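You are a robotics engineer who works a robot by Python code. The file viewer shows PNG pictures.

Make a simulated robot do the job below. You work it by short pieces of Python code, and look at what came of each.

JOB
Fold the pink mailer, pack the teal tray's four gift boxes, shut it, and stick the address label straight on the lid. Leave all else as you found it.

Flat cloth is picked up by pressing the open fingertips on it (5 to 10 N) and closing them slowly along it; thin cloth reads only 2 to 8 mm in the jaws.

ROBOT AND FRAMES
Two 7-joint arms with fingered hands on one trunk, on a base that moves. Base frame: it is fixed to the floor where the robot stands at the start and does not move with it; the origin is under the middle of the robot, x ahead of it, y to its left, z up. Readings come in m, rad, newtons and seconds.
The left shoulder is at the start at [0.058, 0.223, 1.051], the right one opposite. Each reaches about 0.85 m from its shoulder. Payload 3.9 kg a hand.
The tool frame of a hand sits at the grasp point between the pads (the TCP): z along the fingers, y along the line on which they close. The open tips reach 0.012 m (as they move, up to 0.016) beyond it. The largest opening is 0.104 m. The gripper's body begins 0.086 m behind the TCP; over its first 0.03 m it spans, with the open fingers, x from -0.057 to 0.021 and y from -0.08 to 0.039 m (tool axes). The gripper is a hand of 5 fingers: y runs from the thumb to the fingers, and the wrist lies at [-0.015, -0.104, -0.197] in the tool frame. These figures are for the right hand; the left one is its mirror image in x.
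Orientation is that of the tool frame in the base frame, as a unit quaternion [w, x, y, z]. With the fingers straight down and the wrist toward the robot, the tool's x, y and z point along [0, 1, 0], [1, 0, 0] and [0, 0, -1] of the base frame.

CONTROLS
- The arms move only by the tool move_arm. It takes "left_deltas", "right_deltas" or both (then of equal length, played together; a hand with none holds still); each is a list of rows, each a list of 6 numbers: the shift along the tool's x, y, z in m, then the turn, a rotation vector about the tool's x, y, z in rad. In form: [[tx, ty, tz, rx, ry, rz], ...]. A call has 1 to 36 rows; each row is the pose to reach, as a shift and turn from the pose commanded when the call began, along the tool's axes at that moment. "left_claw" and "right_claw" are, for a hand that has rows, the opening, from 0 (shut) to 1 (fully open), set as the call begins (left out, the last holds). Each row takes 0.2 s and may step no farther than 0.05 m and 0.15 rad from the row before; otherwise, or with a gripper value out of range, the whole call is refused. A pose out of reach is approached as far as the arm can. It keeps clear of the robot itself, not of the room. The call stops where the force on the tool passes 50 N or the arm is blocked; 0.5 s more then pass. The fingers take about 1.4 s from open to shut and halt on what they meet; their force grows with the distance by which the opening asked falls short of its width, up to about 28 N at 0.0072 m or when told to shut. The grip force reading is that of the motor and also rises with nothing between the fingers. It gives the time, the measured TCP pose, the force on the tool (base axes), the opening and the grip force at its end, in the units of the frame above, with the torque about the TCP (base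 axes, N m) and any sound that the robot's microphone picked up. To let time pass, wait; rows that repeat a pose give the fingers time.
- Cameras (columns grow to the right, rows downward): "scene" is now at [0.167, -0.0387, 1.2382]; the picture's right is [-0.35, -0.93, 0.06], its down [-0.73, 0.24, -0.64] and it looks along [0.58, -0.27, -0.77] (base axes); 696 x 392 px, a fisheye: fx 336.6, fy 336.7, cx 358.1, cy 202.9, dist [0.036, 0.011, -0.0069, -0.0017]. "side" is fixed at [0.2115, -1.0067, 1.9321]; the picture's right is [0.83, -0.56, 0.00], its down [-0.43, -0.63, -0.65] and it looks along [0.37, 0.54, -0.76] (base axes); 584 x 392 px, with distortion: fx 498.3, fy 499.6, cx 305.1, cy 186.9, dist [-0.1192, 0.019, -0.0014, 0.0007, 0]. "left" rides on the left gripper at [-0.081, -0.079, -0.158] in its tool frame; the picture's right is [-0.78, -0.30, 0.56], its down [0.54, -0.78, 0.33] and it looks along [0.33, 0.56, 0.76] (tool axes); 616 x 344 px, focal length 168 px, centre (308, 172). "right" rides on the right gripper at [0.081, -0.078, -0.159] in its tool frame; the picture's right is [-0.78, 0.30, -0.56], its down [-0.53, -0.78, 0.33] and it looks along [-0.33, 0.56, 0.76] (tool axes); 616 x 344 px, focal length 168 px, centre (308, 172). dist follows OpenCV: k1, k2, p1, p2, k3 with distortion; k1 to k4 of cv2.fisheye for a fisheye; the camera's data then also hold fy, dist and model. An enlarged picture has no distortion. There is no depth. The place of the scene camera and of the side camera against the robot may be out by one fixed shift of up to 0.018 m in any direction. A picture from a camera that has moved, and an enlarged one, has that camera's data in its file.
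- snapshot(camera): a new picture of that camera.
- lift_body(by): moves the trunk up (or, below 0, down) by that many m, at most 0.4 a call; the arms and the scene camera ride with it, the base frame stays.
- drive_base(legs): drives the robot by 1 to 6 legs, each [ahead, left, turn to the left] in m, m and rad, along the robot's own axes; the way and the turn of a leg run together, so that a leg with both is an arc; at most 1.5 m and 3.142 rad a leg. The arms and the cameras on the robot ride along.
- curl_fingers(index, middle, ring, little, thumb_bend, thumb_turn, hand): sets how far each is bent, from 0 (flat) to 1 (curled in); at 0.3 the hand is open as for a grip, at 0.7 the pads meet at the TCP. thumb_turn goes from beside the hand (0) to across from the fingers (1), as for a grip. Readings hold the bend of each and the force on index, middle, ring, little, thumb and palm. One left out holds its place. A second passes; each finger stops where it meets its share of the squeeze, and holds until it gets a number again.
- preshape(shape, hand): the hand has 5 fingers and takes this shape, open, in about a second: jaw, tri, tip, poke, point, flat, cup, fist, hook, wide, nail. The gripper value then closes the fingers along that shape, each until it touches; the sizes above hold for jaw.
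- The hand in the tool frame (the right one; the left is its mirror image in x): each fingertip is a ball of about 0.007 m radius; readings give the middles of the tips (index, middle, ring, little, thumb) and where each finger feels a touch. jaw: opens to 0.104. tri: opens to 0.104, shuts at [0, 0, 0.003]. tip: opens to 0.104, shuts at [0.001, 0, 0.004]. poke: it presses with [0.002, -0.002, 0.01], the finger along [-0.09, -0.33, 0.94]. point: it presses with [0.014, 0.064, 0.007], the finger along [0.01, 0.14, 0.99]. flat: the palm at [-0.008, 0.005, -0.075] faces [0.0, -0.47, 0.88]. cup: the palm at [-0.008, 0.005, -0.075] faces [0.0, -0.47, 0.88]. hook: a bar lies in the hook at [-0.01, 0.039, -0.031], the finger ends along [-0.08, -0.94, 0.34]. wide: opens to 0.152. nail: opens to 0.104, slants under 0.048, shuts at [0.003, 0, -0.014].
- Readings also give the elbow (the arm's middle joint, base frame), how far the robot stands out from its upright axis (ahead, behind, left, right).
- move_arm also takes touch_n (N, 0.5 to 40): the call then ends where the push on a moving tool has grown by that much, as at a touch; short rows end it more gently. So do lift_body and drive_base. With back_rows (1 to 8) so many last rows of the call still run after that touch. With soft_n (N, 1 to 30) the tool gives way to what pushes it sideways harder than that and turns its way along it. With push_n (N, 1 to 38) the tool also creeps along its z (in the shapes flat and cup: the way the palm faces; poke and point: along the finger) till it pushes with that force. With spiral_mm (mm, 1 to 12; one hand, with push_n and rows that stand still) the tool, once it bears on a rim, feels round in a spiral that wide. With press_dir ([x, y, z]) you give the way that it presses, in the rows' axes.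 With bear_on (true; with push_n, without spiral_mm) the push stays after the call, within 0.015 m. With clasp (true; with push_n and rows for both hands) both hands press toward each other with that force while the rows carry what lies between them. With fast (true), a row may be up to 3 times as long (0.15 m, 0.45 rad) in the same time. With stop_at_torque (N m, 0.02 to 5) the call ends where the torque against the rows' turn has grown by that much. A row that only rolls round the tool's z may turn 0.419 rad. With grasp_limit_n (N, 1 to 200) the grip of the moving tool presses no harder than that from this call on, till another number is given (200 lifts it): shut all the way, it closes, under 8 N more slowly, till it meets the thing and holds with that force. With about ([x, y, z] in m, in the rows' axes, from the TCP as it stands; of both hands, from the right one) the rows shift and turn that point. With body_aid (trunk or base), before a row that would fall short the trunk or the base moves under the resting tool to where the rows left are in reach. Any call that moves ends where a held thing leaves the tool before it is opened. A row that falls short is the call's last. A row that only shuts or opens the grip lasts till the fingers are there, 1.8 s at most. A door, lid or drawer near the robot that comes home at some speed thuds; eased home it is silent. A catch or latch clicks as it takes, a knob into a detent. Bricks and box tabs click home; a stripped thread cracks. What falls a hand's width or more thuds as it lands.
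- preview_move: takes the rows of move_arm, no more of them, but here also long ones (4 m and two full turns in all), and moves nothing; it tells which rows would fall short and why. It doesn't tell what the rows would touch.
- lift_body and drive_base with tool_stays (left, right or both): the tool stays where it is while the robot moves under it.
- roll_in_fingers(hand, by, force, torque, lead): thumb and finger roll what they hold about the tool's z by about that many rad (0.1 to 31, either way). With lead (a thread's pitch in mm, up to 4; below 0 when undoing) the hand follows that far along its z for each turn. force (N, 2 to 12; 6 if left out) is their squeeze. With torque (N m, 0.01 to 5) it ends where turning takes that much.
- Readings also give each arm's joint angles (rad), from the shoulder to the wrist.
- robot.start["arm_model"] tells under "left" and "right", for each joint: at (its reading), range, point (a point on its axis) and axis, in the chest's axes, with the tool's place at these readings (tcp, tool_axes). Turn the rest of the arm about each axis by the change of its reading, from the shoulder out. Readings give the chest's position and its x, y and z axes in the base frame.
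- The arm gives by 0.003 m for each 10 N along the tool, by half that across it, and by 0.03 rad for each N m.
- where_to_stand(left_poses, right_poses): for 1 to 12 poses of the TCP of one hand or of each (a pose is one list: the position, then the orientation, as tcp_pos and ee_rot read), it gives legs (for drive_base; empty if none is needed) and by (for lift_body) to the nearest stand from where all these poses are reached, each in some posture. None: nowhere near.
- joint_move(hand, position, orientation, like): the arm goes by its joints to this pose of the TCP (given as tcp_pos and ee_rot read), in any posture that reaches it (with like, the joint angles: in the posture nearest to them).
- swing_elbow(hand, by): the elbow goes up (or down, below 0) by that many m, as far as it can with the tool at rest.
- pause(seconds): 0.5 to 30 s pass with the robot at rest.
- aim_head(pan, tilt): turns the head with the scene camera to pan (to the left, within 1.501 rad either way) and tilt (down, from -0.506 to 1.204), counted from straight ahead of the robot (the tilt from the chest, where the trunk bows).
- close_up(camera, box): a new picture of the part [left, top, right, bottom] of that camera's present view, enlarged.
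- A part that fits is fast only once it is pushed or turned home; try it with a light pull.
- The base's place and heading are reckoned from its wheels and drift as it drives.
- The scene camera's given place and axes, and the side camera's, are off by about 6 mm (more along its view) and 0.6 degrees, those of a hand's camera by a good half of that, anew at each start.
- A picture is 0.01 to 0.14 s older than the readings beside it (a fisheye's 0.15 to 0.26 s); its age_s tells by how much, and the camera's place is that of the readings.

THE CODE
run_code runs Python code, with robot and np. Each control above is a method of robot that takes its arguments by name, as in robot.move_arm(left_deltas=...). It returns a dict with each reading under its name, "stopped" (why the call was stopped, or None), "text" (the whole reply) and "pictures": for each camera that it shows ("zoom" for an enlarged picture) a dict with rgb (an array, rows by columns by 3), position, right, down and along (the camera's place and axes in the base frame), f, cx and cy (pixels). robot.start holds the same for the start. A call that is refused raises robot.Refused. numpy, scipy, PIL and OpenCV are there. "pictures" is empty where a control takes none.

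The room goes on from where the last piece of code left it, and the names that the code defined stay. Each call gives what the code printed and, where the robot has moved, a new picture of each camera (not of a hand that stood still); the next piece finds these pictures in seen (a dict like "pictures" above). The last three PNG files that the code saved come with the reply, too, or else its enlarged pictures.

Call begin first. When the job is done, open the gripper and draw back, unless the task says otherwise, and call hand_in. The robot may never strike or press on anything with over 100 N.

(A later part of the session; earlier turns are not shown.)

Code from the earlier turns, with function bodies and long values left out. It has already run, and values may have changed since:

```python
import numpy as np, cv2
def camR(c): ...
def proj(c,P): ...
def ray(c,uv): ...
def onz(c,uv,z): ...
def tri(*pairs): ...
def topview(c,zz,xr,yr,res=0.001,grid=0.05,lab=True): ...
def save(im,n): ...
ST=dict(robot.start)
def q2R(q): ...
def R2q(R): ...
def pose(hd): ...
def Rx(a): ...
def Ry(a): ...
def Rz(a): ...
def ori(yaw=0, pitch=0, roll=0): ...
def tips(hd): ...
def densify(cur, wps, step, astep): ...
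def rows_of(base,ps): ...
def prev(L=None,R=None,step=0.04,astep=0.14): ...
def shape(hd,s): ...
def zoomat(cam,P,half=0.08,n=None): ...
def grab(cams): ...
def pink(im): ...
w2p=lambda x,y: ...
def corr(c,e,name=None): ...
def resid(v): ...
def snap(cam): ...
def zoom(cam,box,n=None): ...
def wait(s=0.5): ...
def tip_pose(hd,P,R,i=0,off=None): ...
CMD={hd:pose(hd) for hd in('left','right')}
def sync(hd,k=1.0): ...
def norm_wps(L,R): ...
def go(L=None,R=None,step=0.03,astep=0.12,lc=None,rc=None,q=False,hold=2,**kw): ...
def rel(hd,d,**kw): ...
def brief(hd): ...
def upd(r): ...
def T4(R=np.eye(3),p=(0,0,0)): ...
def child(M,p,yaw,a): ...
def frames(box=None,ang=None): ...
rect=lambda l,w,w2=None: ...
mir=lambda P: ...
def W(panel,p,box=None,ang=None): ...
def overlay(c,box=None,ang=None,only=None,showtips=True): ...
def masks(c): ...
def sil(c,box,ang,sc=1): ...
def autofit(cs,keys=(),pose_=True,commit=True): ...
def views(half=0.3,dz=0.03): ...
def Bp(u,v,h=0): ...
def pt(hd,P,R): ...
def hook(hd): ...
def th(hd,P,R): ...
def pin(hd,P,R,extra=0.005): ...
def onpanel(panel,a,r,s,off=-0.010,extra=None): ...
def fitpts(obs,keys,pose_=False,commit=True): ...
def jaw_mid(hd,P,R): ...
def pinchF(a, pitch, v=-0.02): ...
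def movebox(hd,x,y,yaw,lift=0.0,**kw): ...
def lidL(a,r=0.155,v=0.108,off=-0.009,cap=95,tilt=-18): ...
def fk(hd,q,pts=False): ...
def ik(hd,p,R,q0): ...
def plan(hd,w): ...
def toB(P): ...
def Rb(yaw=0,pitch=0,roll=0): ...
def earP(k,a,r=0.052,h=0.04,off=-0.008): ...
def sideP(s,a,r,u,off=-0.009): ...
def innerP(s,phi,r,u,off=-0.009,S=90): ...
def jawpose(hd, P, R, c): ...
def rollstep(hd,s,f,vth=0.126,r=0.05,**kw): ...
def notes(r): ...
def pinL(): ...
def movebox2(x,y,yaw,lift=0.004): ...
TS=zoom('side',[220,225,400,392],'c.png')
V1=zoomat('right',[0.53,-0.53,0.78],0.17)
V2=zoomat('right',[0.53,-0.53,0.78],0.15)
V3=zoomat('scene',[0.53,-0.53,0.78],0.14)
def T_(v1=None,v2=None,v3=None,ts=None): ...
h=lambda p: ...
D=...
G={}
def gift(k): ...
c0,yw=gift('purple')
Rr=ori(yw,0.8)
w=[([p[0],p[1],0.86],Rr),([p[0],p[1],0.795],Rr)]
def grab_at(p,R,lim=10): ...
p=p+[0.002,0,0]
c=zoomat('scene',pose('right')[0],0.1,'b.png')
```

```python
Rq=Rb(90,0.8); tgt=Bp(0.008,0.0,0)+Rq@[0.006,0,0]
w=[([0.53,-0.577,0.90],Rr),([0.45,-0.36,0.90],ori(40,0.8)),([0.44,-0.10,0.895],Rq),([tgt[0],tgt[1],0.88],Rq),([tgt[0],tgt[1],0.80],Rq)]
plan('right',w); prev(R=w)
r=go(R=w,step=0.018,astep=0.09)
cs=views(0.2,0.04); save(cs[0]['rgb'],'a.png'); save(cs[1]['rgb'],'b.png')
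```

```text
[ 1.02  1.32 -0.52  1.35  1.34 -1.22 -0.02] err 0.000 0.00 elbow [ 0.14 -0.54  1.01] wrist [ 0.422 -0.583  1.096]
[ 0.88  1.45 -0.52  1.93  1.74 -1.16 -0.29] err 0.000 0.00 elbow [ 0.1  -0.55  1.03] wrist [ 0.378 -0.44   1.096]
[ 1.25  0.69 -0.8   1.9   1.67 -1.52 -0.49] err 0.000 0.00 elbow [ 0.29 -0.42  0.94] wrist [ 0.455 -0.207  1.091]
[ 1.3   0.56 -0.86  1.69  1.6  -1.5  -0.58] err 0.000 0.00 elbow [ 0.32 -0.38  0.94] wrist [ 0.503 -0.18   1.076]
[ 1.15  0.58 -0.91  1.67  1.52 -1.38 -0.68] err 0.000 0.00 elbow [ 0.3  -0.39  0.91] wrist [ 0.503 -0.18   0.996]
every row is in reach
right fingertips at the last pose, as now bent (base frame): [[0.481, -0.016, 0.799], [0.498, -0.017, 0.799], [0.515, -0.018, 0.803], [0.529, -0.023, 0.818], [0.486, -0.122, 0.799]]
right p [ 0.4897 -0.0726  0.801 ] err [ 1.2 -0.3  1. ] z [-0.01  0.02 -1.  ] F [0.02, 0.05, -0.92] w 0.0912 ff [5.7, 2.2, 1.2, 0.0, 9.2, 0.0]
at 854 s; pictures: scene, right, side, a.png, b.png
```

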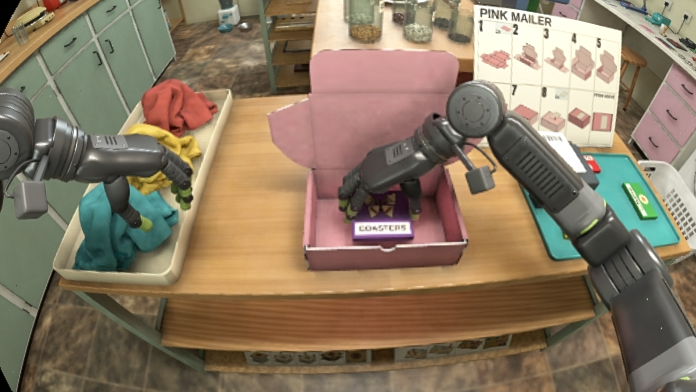

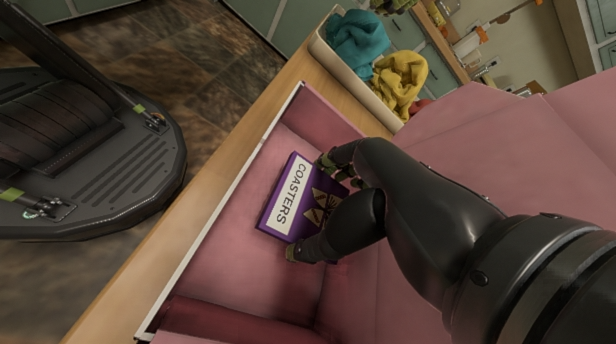

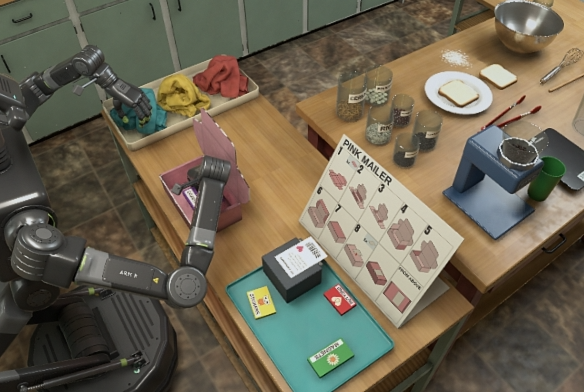

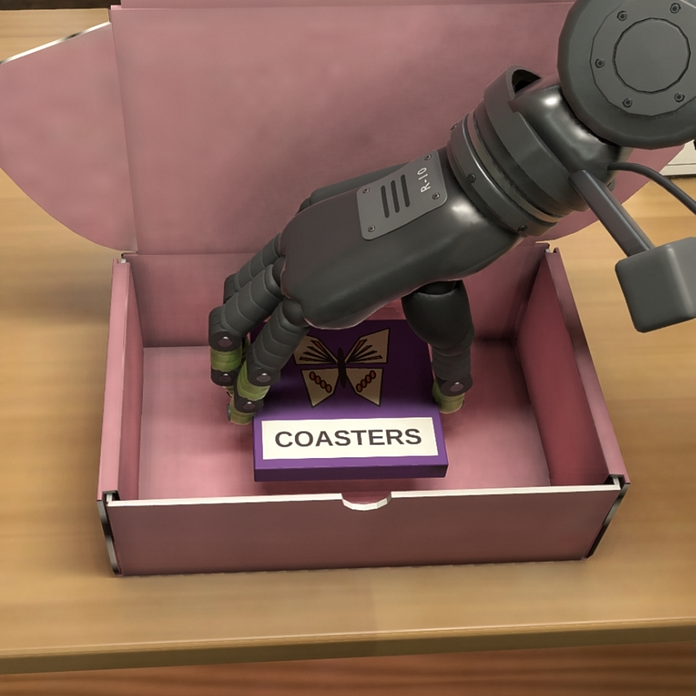

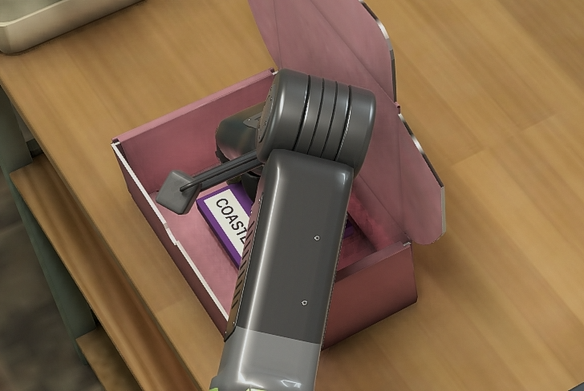

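```python
r=go(R=([tgt[0],tgt[1],0.766],Rq),step=0.002,touch_n=2.5)
rel('right',[0,0,0.001],q=True)
go(R=CMD['right'],rc=1.0,hold=5)
go(R=[([tgt[0],tgt[1],0.80],Rq),([tgt[0]-0.015,tgt[1],0.88],Rq),([0.43,-0.12,0.90],Rq),([0.42,-0.36,0.92],ori(30))],step=0.02,q=True)
cs=views(0.2,0.04); save(cs[0]['rgb'],'a.png')
c0,yw=gift('green'); Rr=ori(yw-90,0.5); p=c0+Rr@[0.006,0,0]
w=[([0.45,-0.55,0.92],ori(-30)),([p[0],p[1],0.86],Rr),([p[0],p[1],0.795],Rr),([p[0],p[1],0.775],Rr)]
plan('right',w); prev(R=w)
```

```text
STOPPED: stopped in row 15 (right hand): the force on the tool changed by as much as was asked; the commanded pose now lies on the row's line, as far along as the tool got
right p [ 0.4883 -0.0734  0.7748] err [0. 0. 0.] z [-0.    0.02 -1.  ] F [0.53, 0.35, 1.36] w 0.0897 ff [5.8, 2.2, 1.6, 0.0, 9.5, 0.0]
right p [ 0.4899 -0.0723  0.7752] err [ 1.1  0.8 -0.4] z [-0.01  0.02 -1.  ] F [0.07, 0.16, 0.09] w 0.1039 ff [0.1, 0.0, 0.0, 0.0, 0.0, 0.1]
[ 0.76  1.7  -0.49  1.82  1.26 -1.17  0.78] err 0.000 0.00 elbow [ 0.05 -0.55  1.09] wrist [ 0.352 -0.511  1.117]
[ 1.29  1.   -0.67  0.96  0.42 -1.67  1.26] err 0.000 0.00 elbow [ 0.23 -0.49  0.99] wrist [ 0.517 -0.568  1.056]
[ 1.16  0.98 -0.67  0.94  0.44 -1.55  1.34] err 0.000 0.00 elbow [ 0.23 -0.49  0.96] wrist [ 0.517 -0.568  0.991]
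[ 1.13  0.97 -0.67  0.91  0.44 -1.51  1.36] err 0.000 0.00 elbow [ 0.23 -0.48  0.96] wrist [ 0.517 -0.568  0.971]
every row is in reach
right fingertips at the last pose, as now bent (base frame): [[0.531, -0.731, 0.774], [0.514, -0.733, 0.773], [0.497, -0.733, 0.777], [0.483, -0.729, 0.796], [0.529, -0.614, 0.774]]
at 867 s; pictures: scene, right, side, a.png
```

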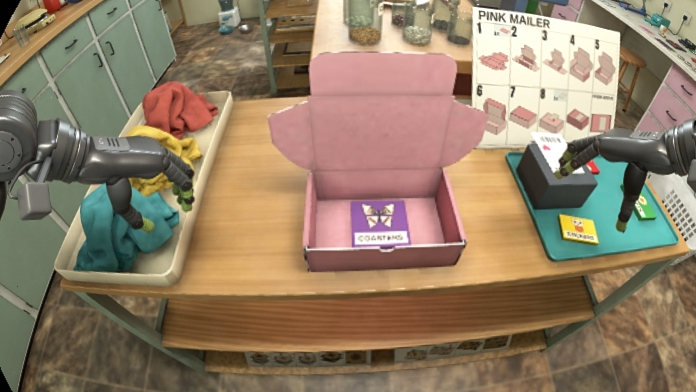

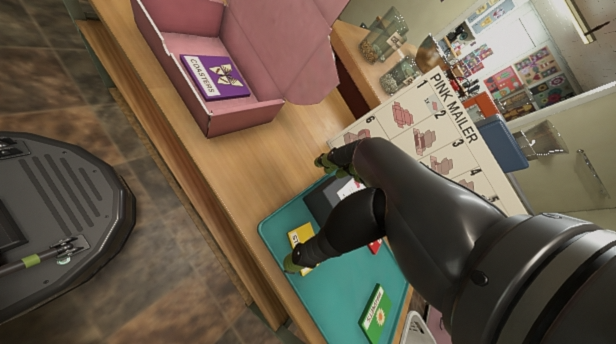

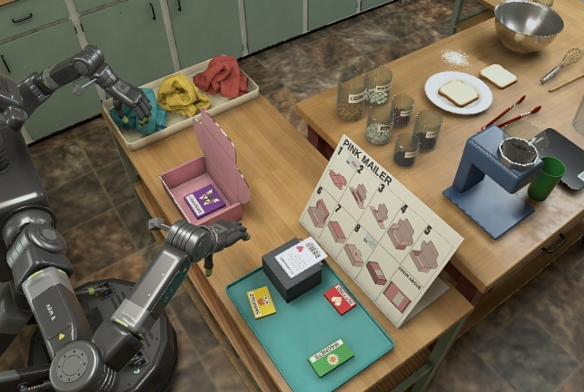

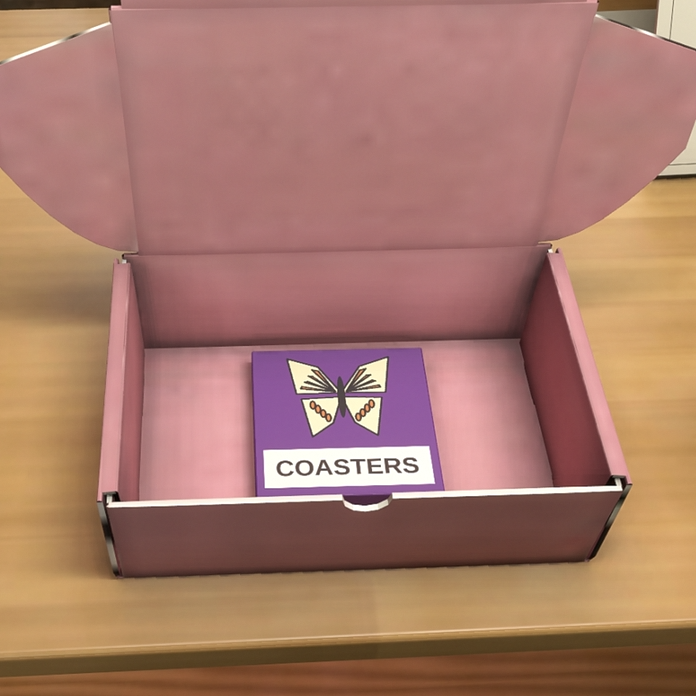

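```python
go(R=w[:3],rc=0.67,step=0.02,hold=3); print(tips('right')[[0,1,4]])
c=zoomat('right',c0,0.07); save(overlay(c),'a.png')
ok=grab_at(p,Rr)
c=zoomat('right',pose('right')[0],0.08,'b.png'); c=zoomat('side',pose('right')[0],0.08,'c.png')
```

```text
right p [ 0.5312 -0.674   0.7977] err [1.2 0.5 1.9] z [-0.   -0.01 -1.  ] F [0.14, -0.08, -0.21] w 0.0708 ff [0.0, 0.0, 0.0, 0.1, 0.1, 0.0]
[[ 0.5363 -0.716   0.7936]
 [ 0.5187 -0.7161  0.795 ]
 [ 0.5319 -0.6312  0.7939]]
STOPPED: stopped in row 14 (right hand): the force on the tool changed by as much as was asked; the commanded pose now lies on the row's line, as far along as the tool got
right p [ 0.5286 -0.6744  0.7759] err [0. 0. 0.] z [-0.   -0.01 -1.  ] F [0.11, 0.14, 0.85] w 0.0707 ff [0.0, 0.0, 0.0, 0.1, 1.1, 0.0]
tips [[0.5337, -0.7164, 0.7717], [0.5161, -0.7165, 0.7732], [0.5293, -0.6315, 0.7722]]
right p [ 0.5297 -0.6738  0.7769] err [ 0.8  0.4 -0.1] z [-0.   -0.01 -1.  ] F [-0.02, -0.2, -0.02] w 0.0479 ff [5.7, 3.6, 1.2, 0.0, 10.3, 0.0]
[[0.0054, 0.0235, 0.0039], [-0.0111, 0.0237, 0.0044], [-0.0273, 0.0242, 0.001], None, [0.0007, -0.0314, 0.0023]]
right p [ 0.529  -0.6757  0.8067] err [ 0.1 -1.5 -0.3] z [-0.   -0.01 -1.  ] F [0.08, 0.25, -0.52] w 0.0474 ff [5.4, 3.4, 1.3, 0.0, 10.0, 0.1]
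at 882 s; pictures: scene, right, side, a.png, b.png, c.png
```

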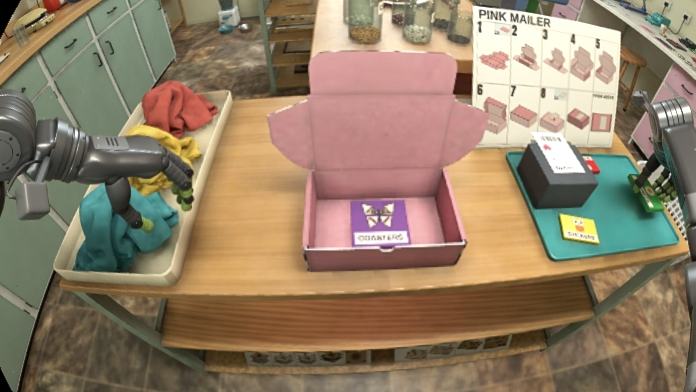

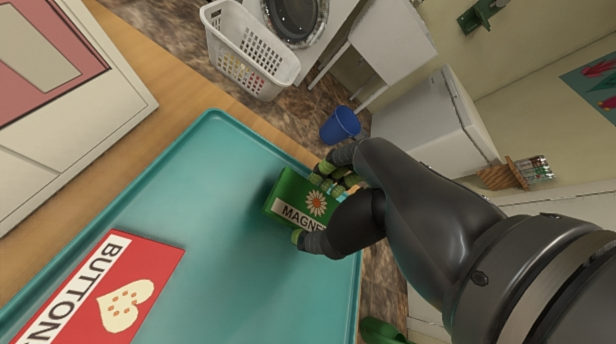

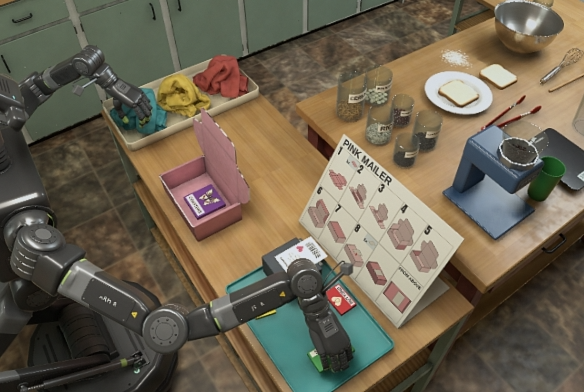

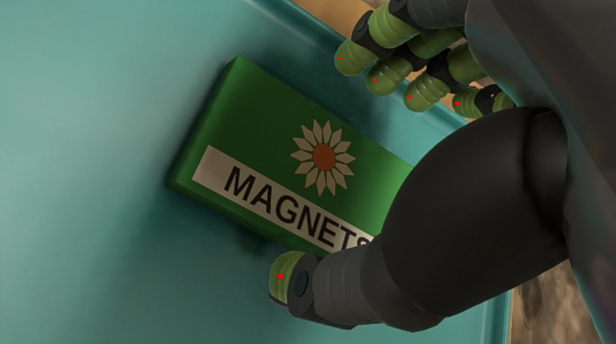

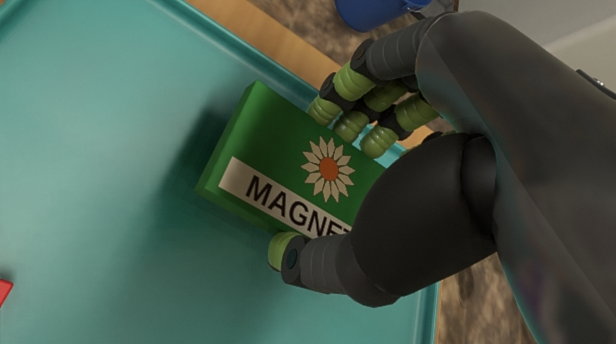

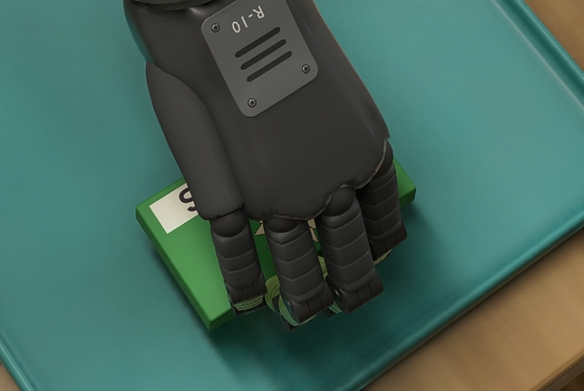

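```python
def deliver(first,zt,objoff,claw,u=0.004):
    Rq=Rb(0,0.5); tgt=Bp(u,0.0,0)-Rq@np.array(objoff)
    w=first+[([0.43,-0.36,0.905],Rq),([0.44,-0.10,0.895],Rq),([tgt[0],tgt[1],0.88],Rq),([tgt[0],tgt[1],zt+0.015],Rq)]
    prev(R=w)
    r=go(R=w,step=0.018,astep=0.09)
    if r['stopped'] or ST['right_finger forces'][4]<3: return
    r=go(R=([tgt[0],tgt[1],zt-0.008],Rq),step=0.002,touch_n=2.5)
    rel('right',[0,0,0.001],q=True)
    go(R=CMD['right'],rc=claw,hold=5)
    go(R=[([tgt[0],tgt[1],zt+0.03],Rq),([tgt[0]-0.012,tgt[1],0.88],Rq),([0.43,-0.12,0.90],Rq),([0.42,-0.38,0.92],ori(0))],step=0.02,q=True)
    cs=views(0.2,0.04); save(cs[0]['rgb'],'a.png'); save(cs[1]['rgb'],'b.png')
deliver([([0.52,-0.66,0.90],Rr),([0.46,-0.55,0.91],ori(-30))],0.787,[-0.006,-0.004,0],0.63)
```

```text
every row is in reach
right fingertips at the last pose, as now bent (base frame): [[0.524, -0.059, 0.799], [0.524, -0.076, 0.799], [0.524, -0.092, 0.803], [0.519, -0.108, 0.815], [0.459, -0.065, 0.799]]
right p [ 0.4946 -0.0653  0.8022] err [0.1 1.1 0.2] z [ 0.01 -0.   -1.  ] F [0.25, 0.06, -0.66] w 0.0464 ff [5.4, 3.1, 1.6, 0.0, 10.2, 0.1]
STOPPED: stopped in row 10 (right hand): the force on the tool changed by as much as was asked; the commanded pose now lies on the row's line, as far along as the tool got
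right p [ 0.4955 -0.0659  0.7885] err [0. 0. 0.] z [ 0.01 -0.   -1.  ] F [0.5, -0.31, 0.52] w 0.0466 ff [5.5, 3.5, 1.4, 0.1, 10.1, 0.1]
right p [ 0.4951 -0.0656  0.7889] err [-0.4  0.3 -0.6] z [ 0.01 -0.   -1.  ] F [-0.26, 0.08, 0.23] w 0.0672 ff [0.0, 0.5, 0.0, 0.0, 0.0, 0.0]
at 906 s; pictures: scene, right, side, a.png, b.png
```

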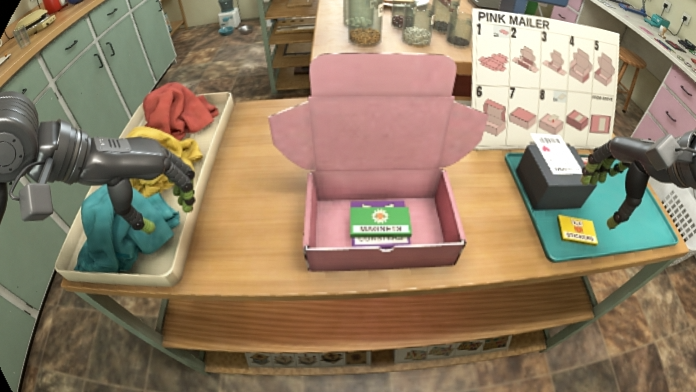

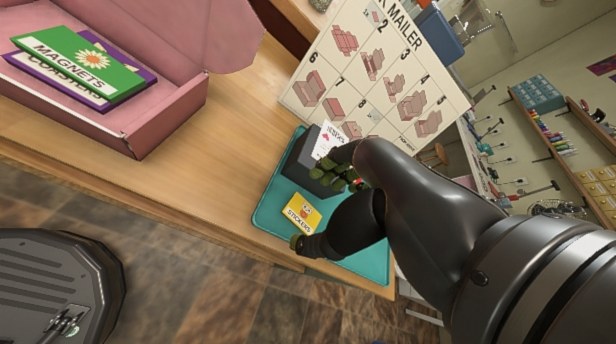

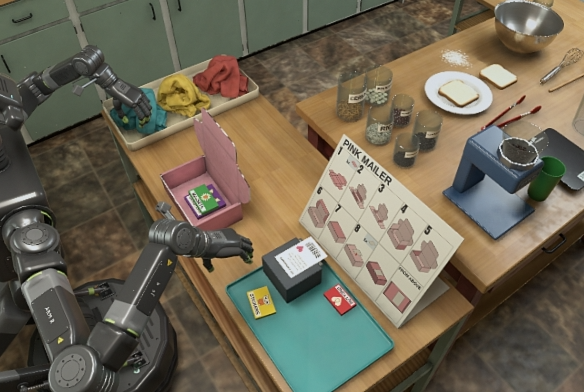

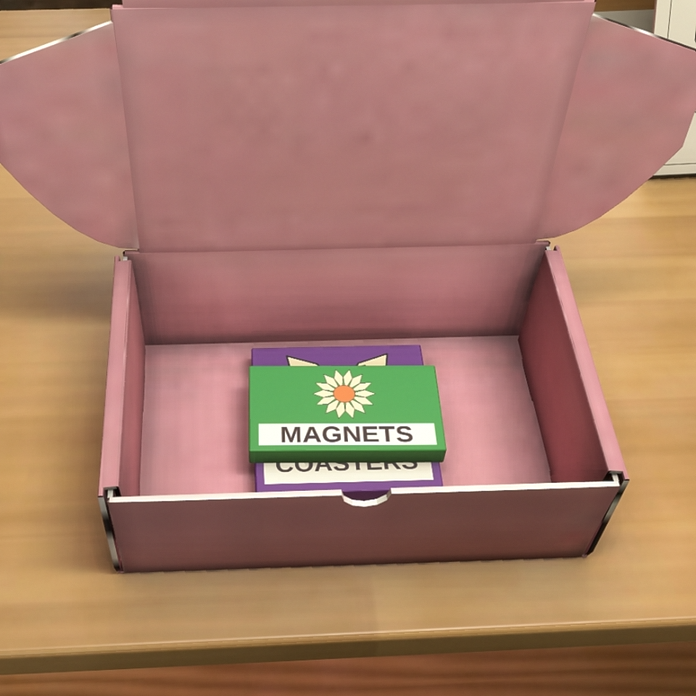

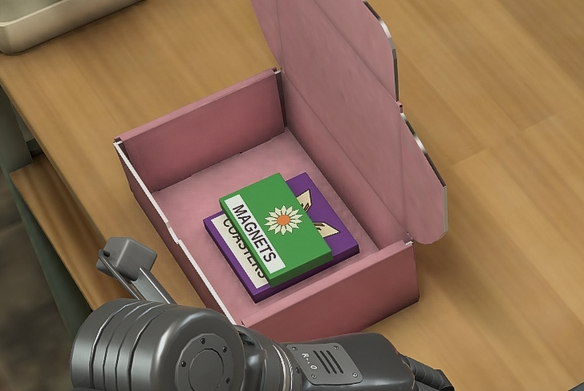

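```python
c0,yw=gift('yellow'); Rr=ori(yw-90,0.3); p=c0+Rr@[-0.001,0,0]
w=[([0.42,-0.44,0.91],ori(-50)),([p[0],p[1],0.88],Rr),([p[0],p[1],0.83],Rr)]
plan('right',w+[([p[0],p[1],0.775],Rr)]); prev(R=w+[([p[0],p[1],0.775],Rr)])
go(R=w,rc=0.92,step=0.02,hold=3)
r=go(R=([p[0],p[1],0.795],Rr),step=0.005,touch_n=3); print(tips('right')[[0,1,4]])
c=zoomat('right',c0,0.08); save(overlay(c),'a.png'); c=zoomat('scene',c0+[0,0,0.03],0.1,'b.png')
```

```text
[ 1.41  1.48 -1.05  2.19  1.01 -1.72  1.47] err 0.000 0.00 elbow [ 0.1  -0.55  1.05] wrist [ 0.341 -0.37   1.107]
[ 1.97  1.11 -1.81  1.75  1.22 -2.01  2.34] err 0.000 0.00 elbow [ 0.21 -0.51  1.09] wrist [ 0.472 -0.349  1.077]
[ 1.87  1.11 -1.85  1.74  1.18 -1.91  2.4 ] err 0.000 0.00 elbow [ 0.22 -0.51  1.07] wrist [ 0.472 -0.349  1.027]
[ 1.77  1.08 -1.89  1.71  1.14 -1.8   2.46] err 0.000 0.00 elbow [ 0.23 -0.5   1.06] wrist [ 0.472 -0.349  0.972]
every row is in reach
right fingertips at the last pose, as now bent (base frame): [[0.458, -0.494, 0.77], [0.441, -0.49, 0.77], [0.426, -0.486, 0.774], [0.41, -0.484, 0.786], [0.471, -0.414, 0.77]]
right p [ 0.4626 -0.4544  0.8268] err [ 1.1  0.3 -2.2] z [-0.  0. -1.] F [0.13, -0.05, -0.24] w 0.0958 ff [0.1, 0.0, 0.0, 0.0, 0.0, 0.0]
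right p [ 0.4602 -0.4566  0.7942] err [-0.5 -1.3 -0.6] z [-0. -0. -1.] F [0.05, 0.15, -0.32] w 0.0958 ff [0.0, 0.0, 0.0, 0.0, 0.0, 0.0]
[[ 0.4527 -0.5094  0.7893]
 [ 0.436  -0.5075  0.7902]
 [ 0.4742 -0.4027  0.7913]]
at 913 s; pictures: scene, right, side, a.png, b.png
```

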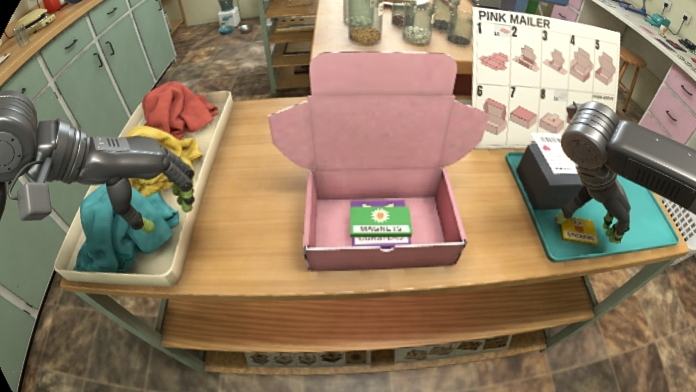

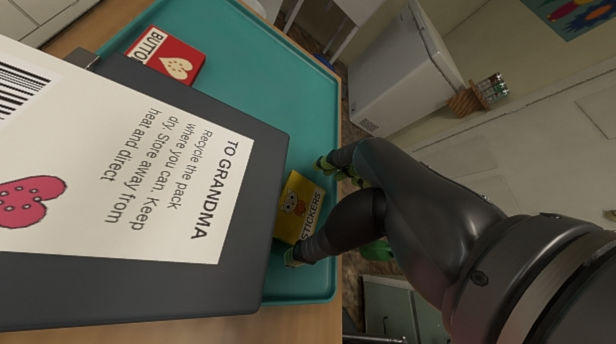

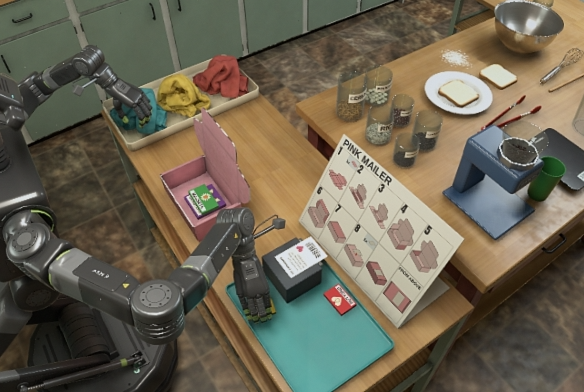

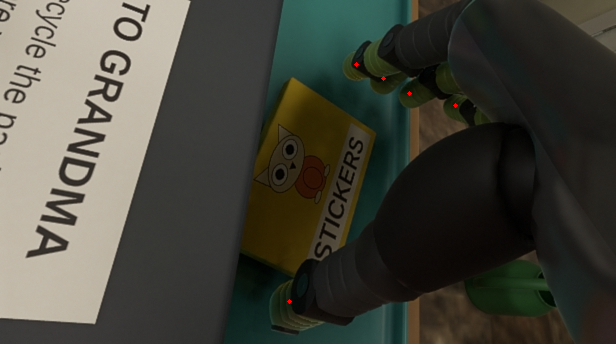

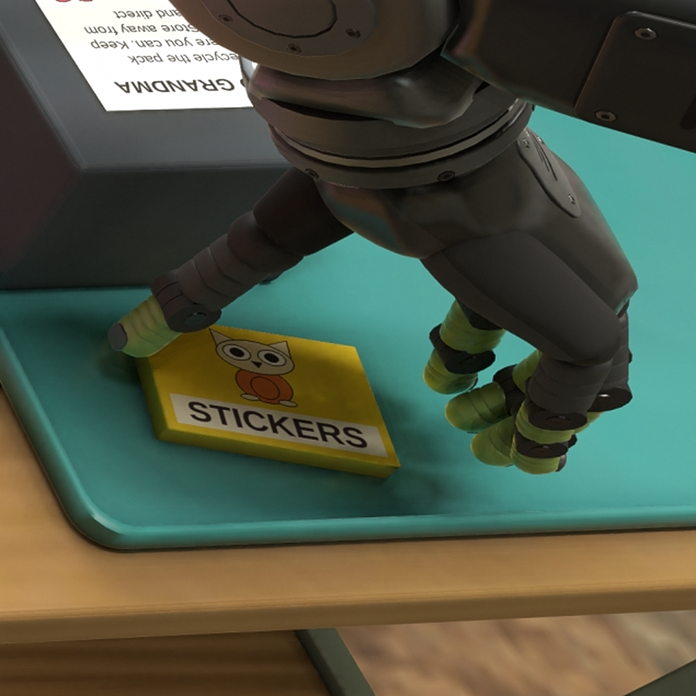

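```python
def grab_at(p,R,lim=10,up=0.0):
    r=go(R=([p[0],p[1],0.766],R),step=0.002,touch_n=2.5); print('tips',tips('right')[[0,1,4]].round(4).tolist())
    if pose('right')[0][2]>0.7795: print('HIGH'); return False
    go(R=(CMD['right'][0]+[0,0,up],None),rc=0.0,grasp_limit_n=lim,hold=6); print(ST.get('right_touch'))
    rel('right',[0,0,0.025],step=0.004,hold=4); return True
ok=grab_at(p,Rr,up=-0.0005)
c=zoomat('right',pose('right')[0],0.08,'b.png'); c=zoomat('scene',pose('right')[0],0.08,'c.png')
```

```text
STOPPED: stopped in row 12 (right hand): the force on the tool changed by as much as was asked; the commanded pose now lies on the row's line, as far along as the tool got
right p [ 0.461  -0.4533  0.7757] err [0. 0. 0.] z [-0.   -0.01 -1.  ] F [0.67, 0.33, 1.81] w 0.0969 ff [0.2, 2.1, 0.0, 0.0, 0.1, 0.1]
tips [[0.4536, -0.5061, 0.7711], [0.4369, -0.5043, 0.772], [0.4749, -0.3994, 0.7725]]
right p [ 0.4613 -0.4543  0.7757] err [ 0.3 -1.   0.5] z [-0. -0. -1.] F [-0.26, -0.25, 2.94] w 0.0799 ff [2.7, 5.7, 1.5, 0.1, 9.7, 0.1]
[[0.0062, 0.0454, 0.0048], [-0.0108, 0.0447, 0.0046], [-0.0276, 0.0432, 0.0034], None, [0.0011, -0.0378, 0.0029]]
right p [ 0.4612 -0.4571  0.801 ] err [ 0.2 -3.8  0.8] z [ 0. -0. -1.] F [0.03, -0.03, 0.13] w 0.0783 ff [1.9, 5.1, 1.9, 0.1, 8.8, 0.1]
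at 920 s; pictures: scene, right, side, b.png, c.png
```

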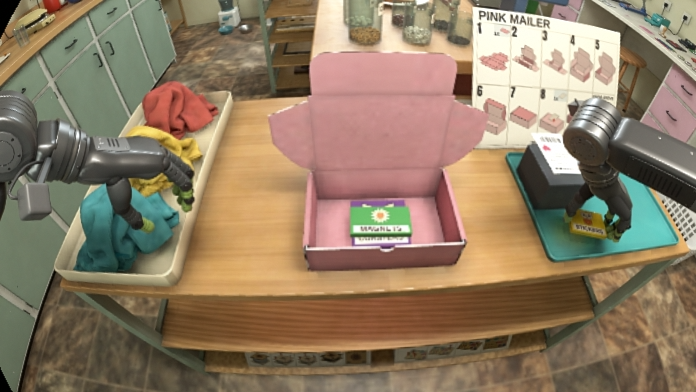

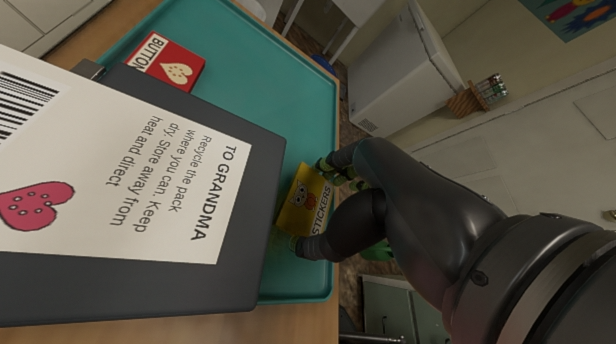

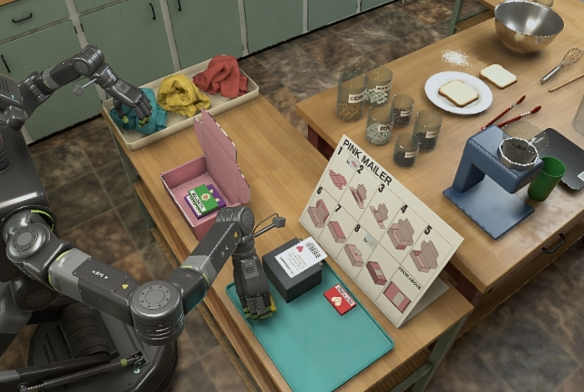

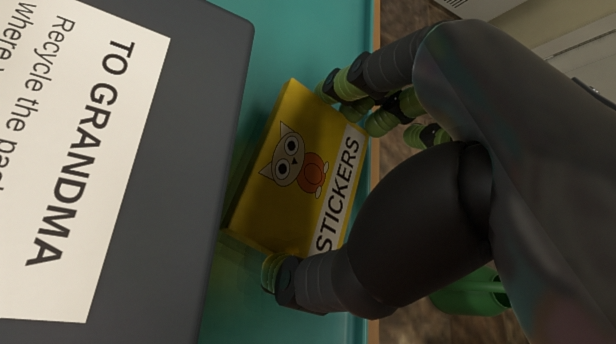

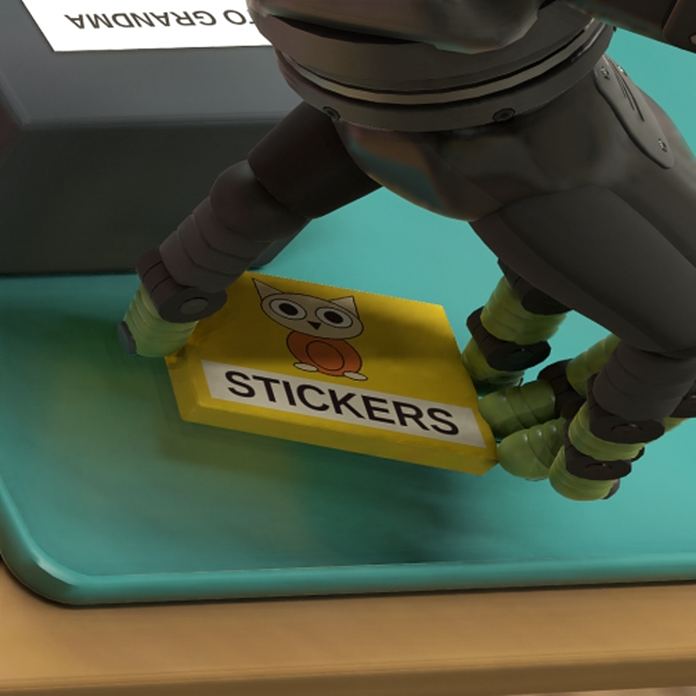

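```python
Rq=Rb(90,0.3); tgt=Bp(0.004,0.0,0)-Rq@np.array([0.001,0.004,0]); zt=0.7975
w=[([p[0]-0.005,p[1],0.885],Rr),([0.43,-0.43,0.89],ori(-50)),([0.43,-0.36,0.89],ori(20)),([0.44,-0.10,0.885],Rq),([tgt[0],tgt[1],0.87],Rq),([tgt[0],tgt[1],zt+0.015],Rq)]
prev(R=w)
r=go(R=w,step=0.012,astep=0.08)
if not r['stopped'] and ST['right_finger forces'][4]>3:
    r=go(R=([tgt[0],tgt[1],zt-0.008],Rq),step=0.002,touch_n=2.5)
    rel('right',[0,0,0.0005],q=True)
    go(R=CMD['right'],rc=0.92,hold=5)
    go(R=[([tgt[0],tgt[1],zt+0.03],Rq),([tgt[0]-0.015,tgt[1],0.88],Rq),([0.43,-0.12,0.90],Rq),([0.42,-0.38,0.92],ori(20))],step=0.02,q=True)
cs=views(0.2,0.04); save(cs[0]['rgb'],'a.png'); save(cs[1]['rgb'],'b.png')
```

```text
right hand would fall short: row 4, 5, 6 (row 4: joint 3, 7 at its end (1 is at the shoulder); short by 0.13 m and 2.531 rad; another posture of the arm reaches the last pose; with body_aid the robot looks for a place from which the rows are in reach)
right fingertips at the last pose, as now bent (base frame): [[0.484, -0.025, 0.804], [0.501, -0.026, 0.806], [0.517, -0.027, 0.81], [0.533, -0.029, 0.823], [0.49, -0.116, 0.807]]
right p [ 0.49   -0.0764  0.8139] err [-1.5 -0.   1.4] z [ 0.    0.01 -1.  ] F [-0.21, 0.3, -0.24] w 0.0775 ff [2.0, 6.0, 0.7, 0.0, 8.6, 0.0]
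STOPPED: stopped in row 9 (right hand): the force on the tool changed by as much as was asked; the commanded pose now lies on the row's line, as far along as the tool got
right p [ 0.4928 -0.0765  0.8017] err [0. 0. 0.] z [ 0.    0.01 -1.  ] F [0.53, 0.12, 0.35] w 0.078 ff [2.3, 6.3, 1.6, 0.0, 8.3, 0.0]
right p [ 0.4914 -0.0776  0.8018] err [-1.  -0.8 -0.3] z [-0.    0.01 -1.  ] F [0.06, -0.11, 0.04] w 0.0929 ff [0.0, 0.0, 0.0, 0.0, 0.0, 0.0]
at 947 s; pictures: scene, right, side, a.png, b.png
```

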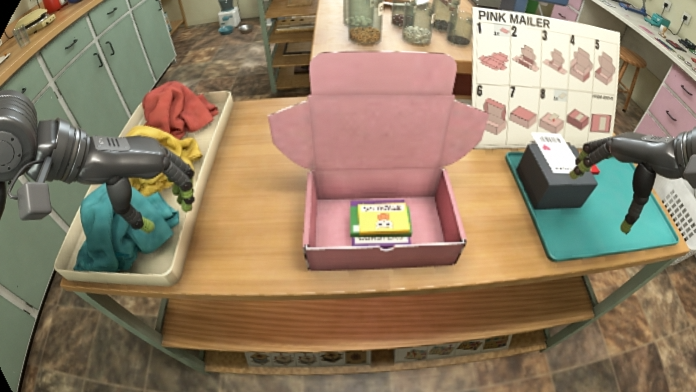

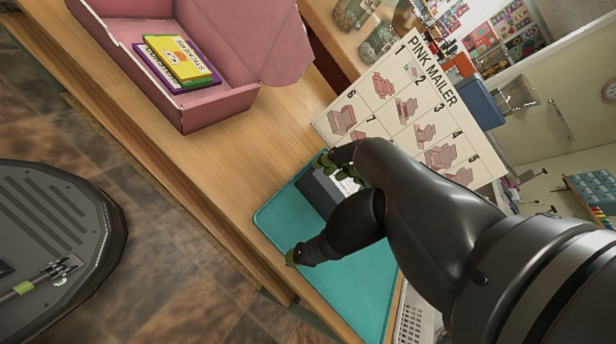

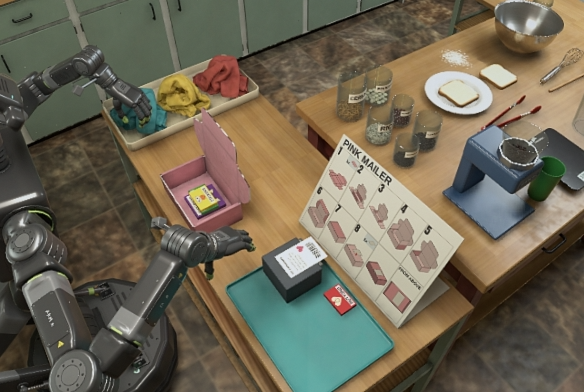

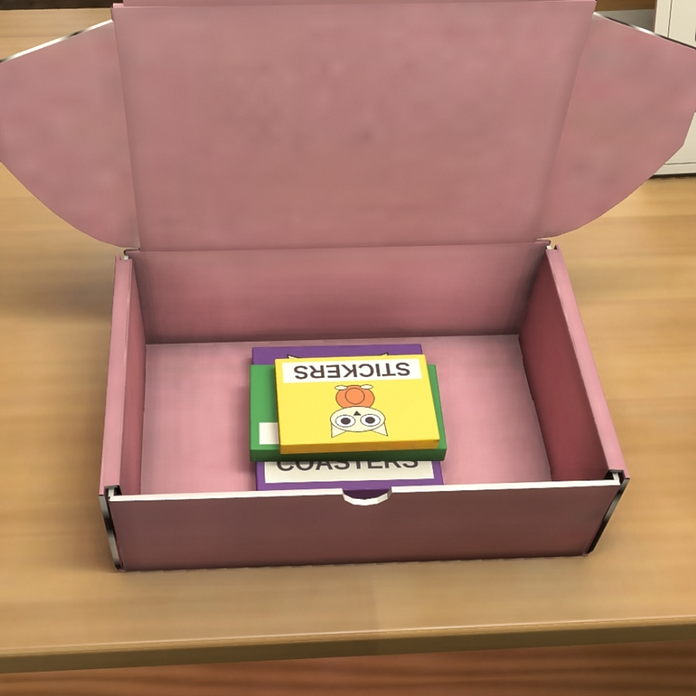

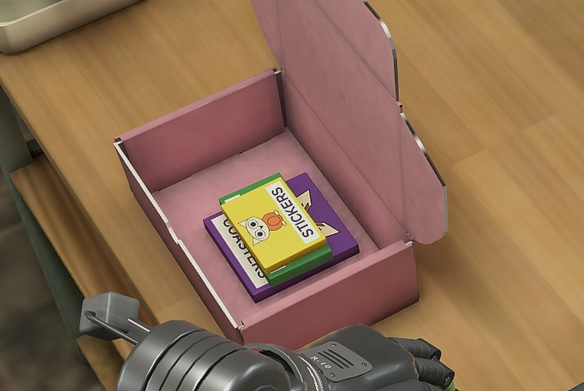

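```python
c0,yw=gift('red'); Rr=ori(yw,0.5); p=c0+Rr@[0.004,-0.001,0]
w=[([0.50,-0.56,0.92],ori(0)),([p[0],p[1],0.87],Rr),([p[0],p[1],0.80],Rr)]
plan('right',w+[([p[0],p[1],0.775],Rr)]); r=prev(R=w+[([p[0],p[1],0.775],Rr)])
if 'every row' in r['text']:
    go(R=w,rc=0.6,step=0.02,hold=3); print(tips('right')[[0,1,4]])
    c=zoomat('right',c0,0.06); save(overlay(c),'a.png'); c=zoomat('side',c0+[0,0,0.02],0.08,'b.png')
```

```text
[ 1.92  1.5  -1.57  1.47  1.59 -1.11 -0.03] err 0.000 0.00 elbow [ 0.1  -0.55  1.06] wrist [ 0.396 -0.575  1.117]
[ 1.76  1.05 -1.57  0.86  1.73 -0.96 -0.27] err 0.000 0.00 elbow [ 0.23 -0.5   1.06] wrist [ 0.527 -0.576  1.066]
[ 1.61  1.04 -1.57  0.83  1.79 -0.82 -0.32] err 0.000 0.00 elbow [ 0.24 -0.49  1.03] wrist [ 0.527 -0.576  0.996]
[ 1.55  1.02 -1.56  0.8   1.82 -0.77 -0.35] err 0.000 0.00 elbow [ 0.24 -0.49  1.02] wrist [ 0.527 -0.576  0.971]
every row is in reach
right fingertips at the last pose, as now bent (base frame): [[0.687, -0.552, 0.77], [0.687, -0.569, 0.77], [0.689, -0.586, 0.774], [0.687, -0.601, 0.791], [0.577, -0.561, 0.772]]
right p [ 0.6314 -0.5573  0.7989] err [-1.1  0.4 -0.8] z [ 0.01  0.   -1.  ] F [0.1, -0.03, 0.01] w 0.0614 ff [0.0, 0.0, 0.0, 0.1, 0.0, 0.0]
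[[ 0.6688 -0.5513  0.7956]
 [ 0.669  -0.568   0.7952]
 [ 0.592  -0.5579  0.7955]]
at 954 s; pictures: scene, right, side, a.png, b.png
```

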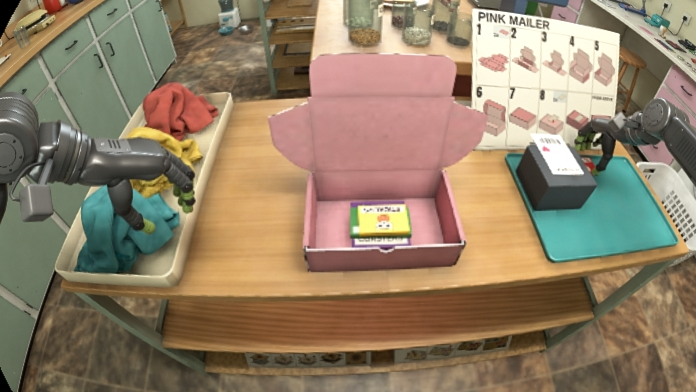

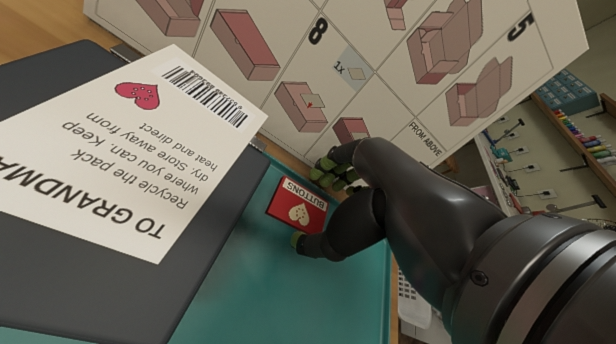

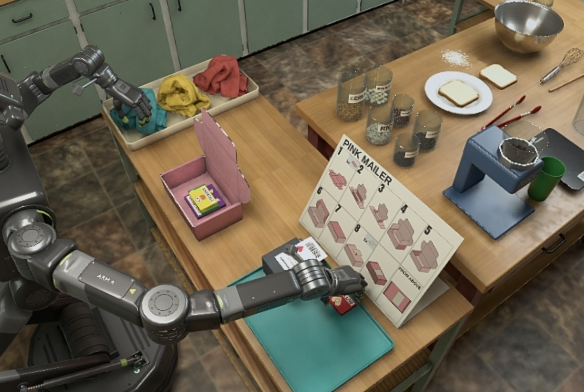

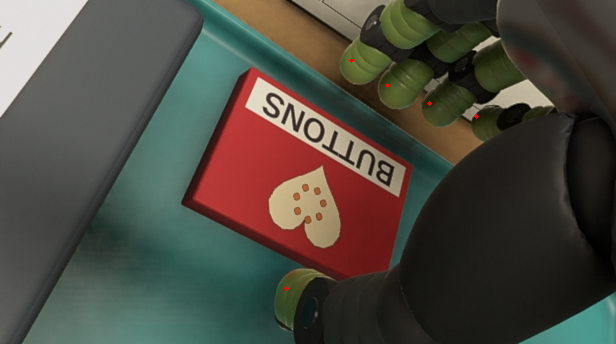

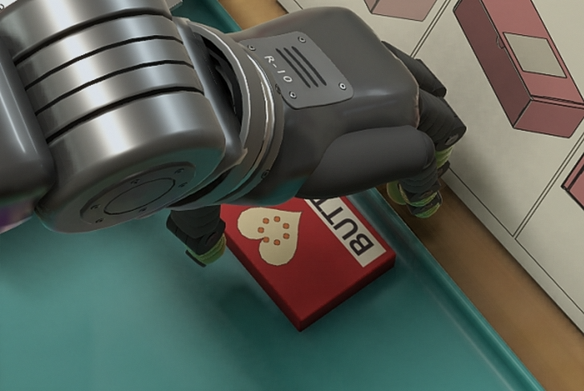

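```python
a=topview(TS,0.775,(0.58,0.72),(-0.64,-0.48),0.0003,grid=0.01); b=topview(V2,0.775,(0.58,0.72),(-0.64,-0.48),0.0003,grid=0.01)
c=topview(zoomat('right',c0,0.07),0.775,(0.58,0.72),(-0.64,-0.48),0.0003,grid=0.01)
save(np.hstack([a,b,c]),'a.png')
```

```text
at 954 s; pictures: a.png
```

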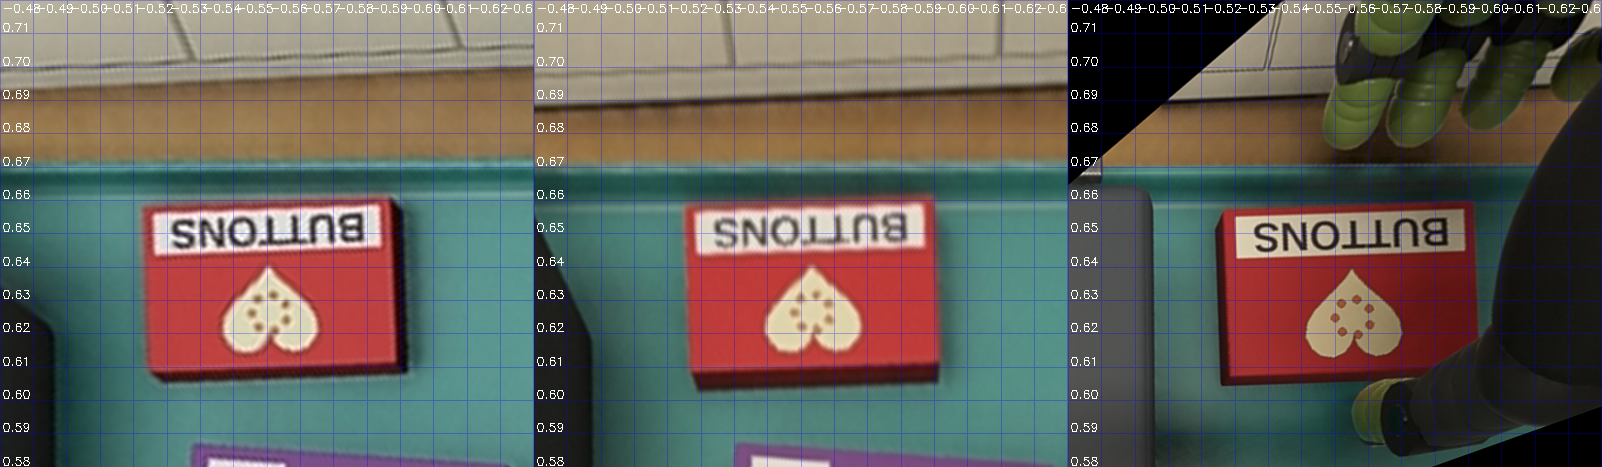

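```python
p1=np.array([p[0]-0.0060,p[1],0])
go(R=([p1[0],p1[1],0.795],Rr),q=True,hold=3); print(tips('right')[[0,1,4]])
r=go(R=([p1[0],p1[1],0.776],Rr),step=0.0015,touch_n=1.8); print(tips('right')[[0,1,4]],ST.get('right_touch'))
rel('right',[-0.028,0,-0.001],step=0.003,hold=3)
rel('right',[0,0,0.02],q=True)
c=zoomat('right',c0,0.07); save(topview(c,0.775,(0.56,0.70),(-0.64,-0.48),0.0003,grid=0.01),'a.png')
```

```text
[[ 0.6623 -0.5523  0.7907]
 [ 0.6625 -0.569   0.7903]
 [ 0.5855 -0.5589  0.7906]]
STOPPED: stopped in row 11 (right hand): the force on the tool changed by as much as was asked; the commanded pose now lies on the row's line, as far along as the tool got
right p [ 0.6263 -0.5594  0.7822] err [0. 0. 0.] z [ 0.01  0.   -1.  ] F [-0.27, 0.03, 0.84] w 0.0616 ff [0.1, 0.8, 0.0, 0.0, 0.1, 0.0]
[[ 0.6637 -0.5532  0.7791]
 [ 0.664  -0.5699  0.7786]
 [ 0.5869 -0.5602  0.7786]] [None, [-0.0113, 0.042, 0.0086], None, None, None]
right p [ 0.598  -0.5602  0.7807] err [-0.2 -0.6 -0.4] z [ 0.01  0.   -1.  ] F [0.19, -0.15, 0.34] w 0.062 ff [0.0, 0.1, 0.0, 0.1, 0.0, 0.1]
at 961 s; pictures: scene, right, side, a.png
```

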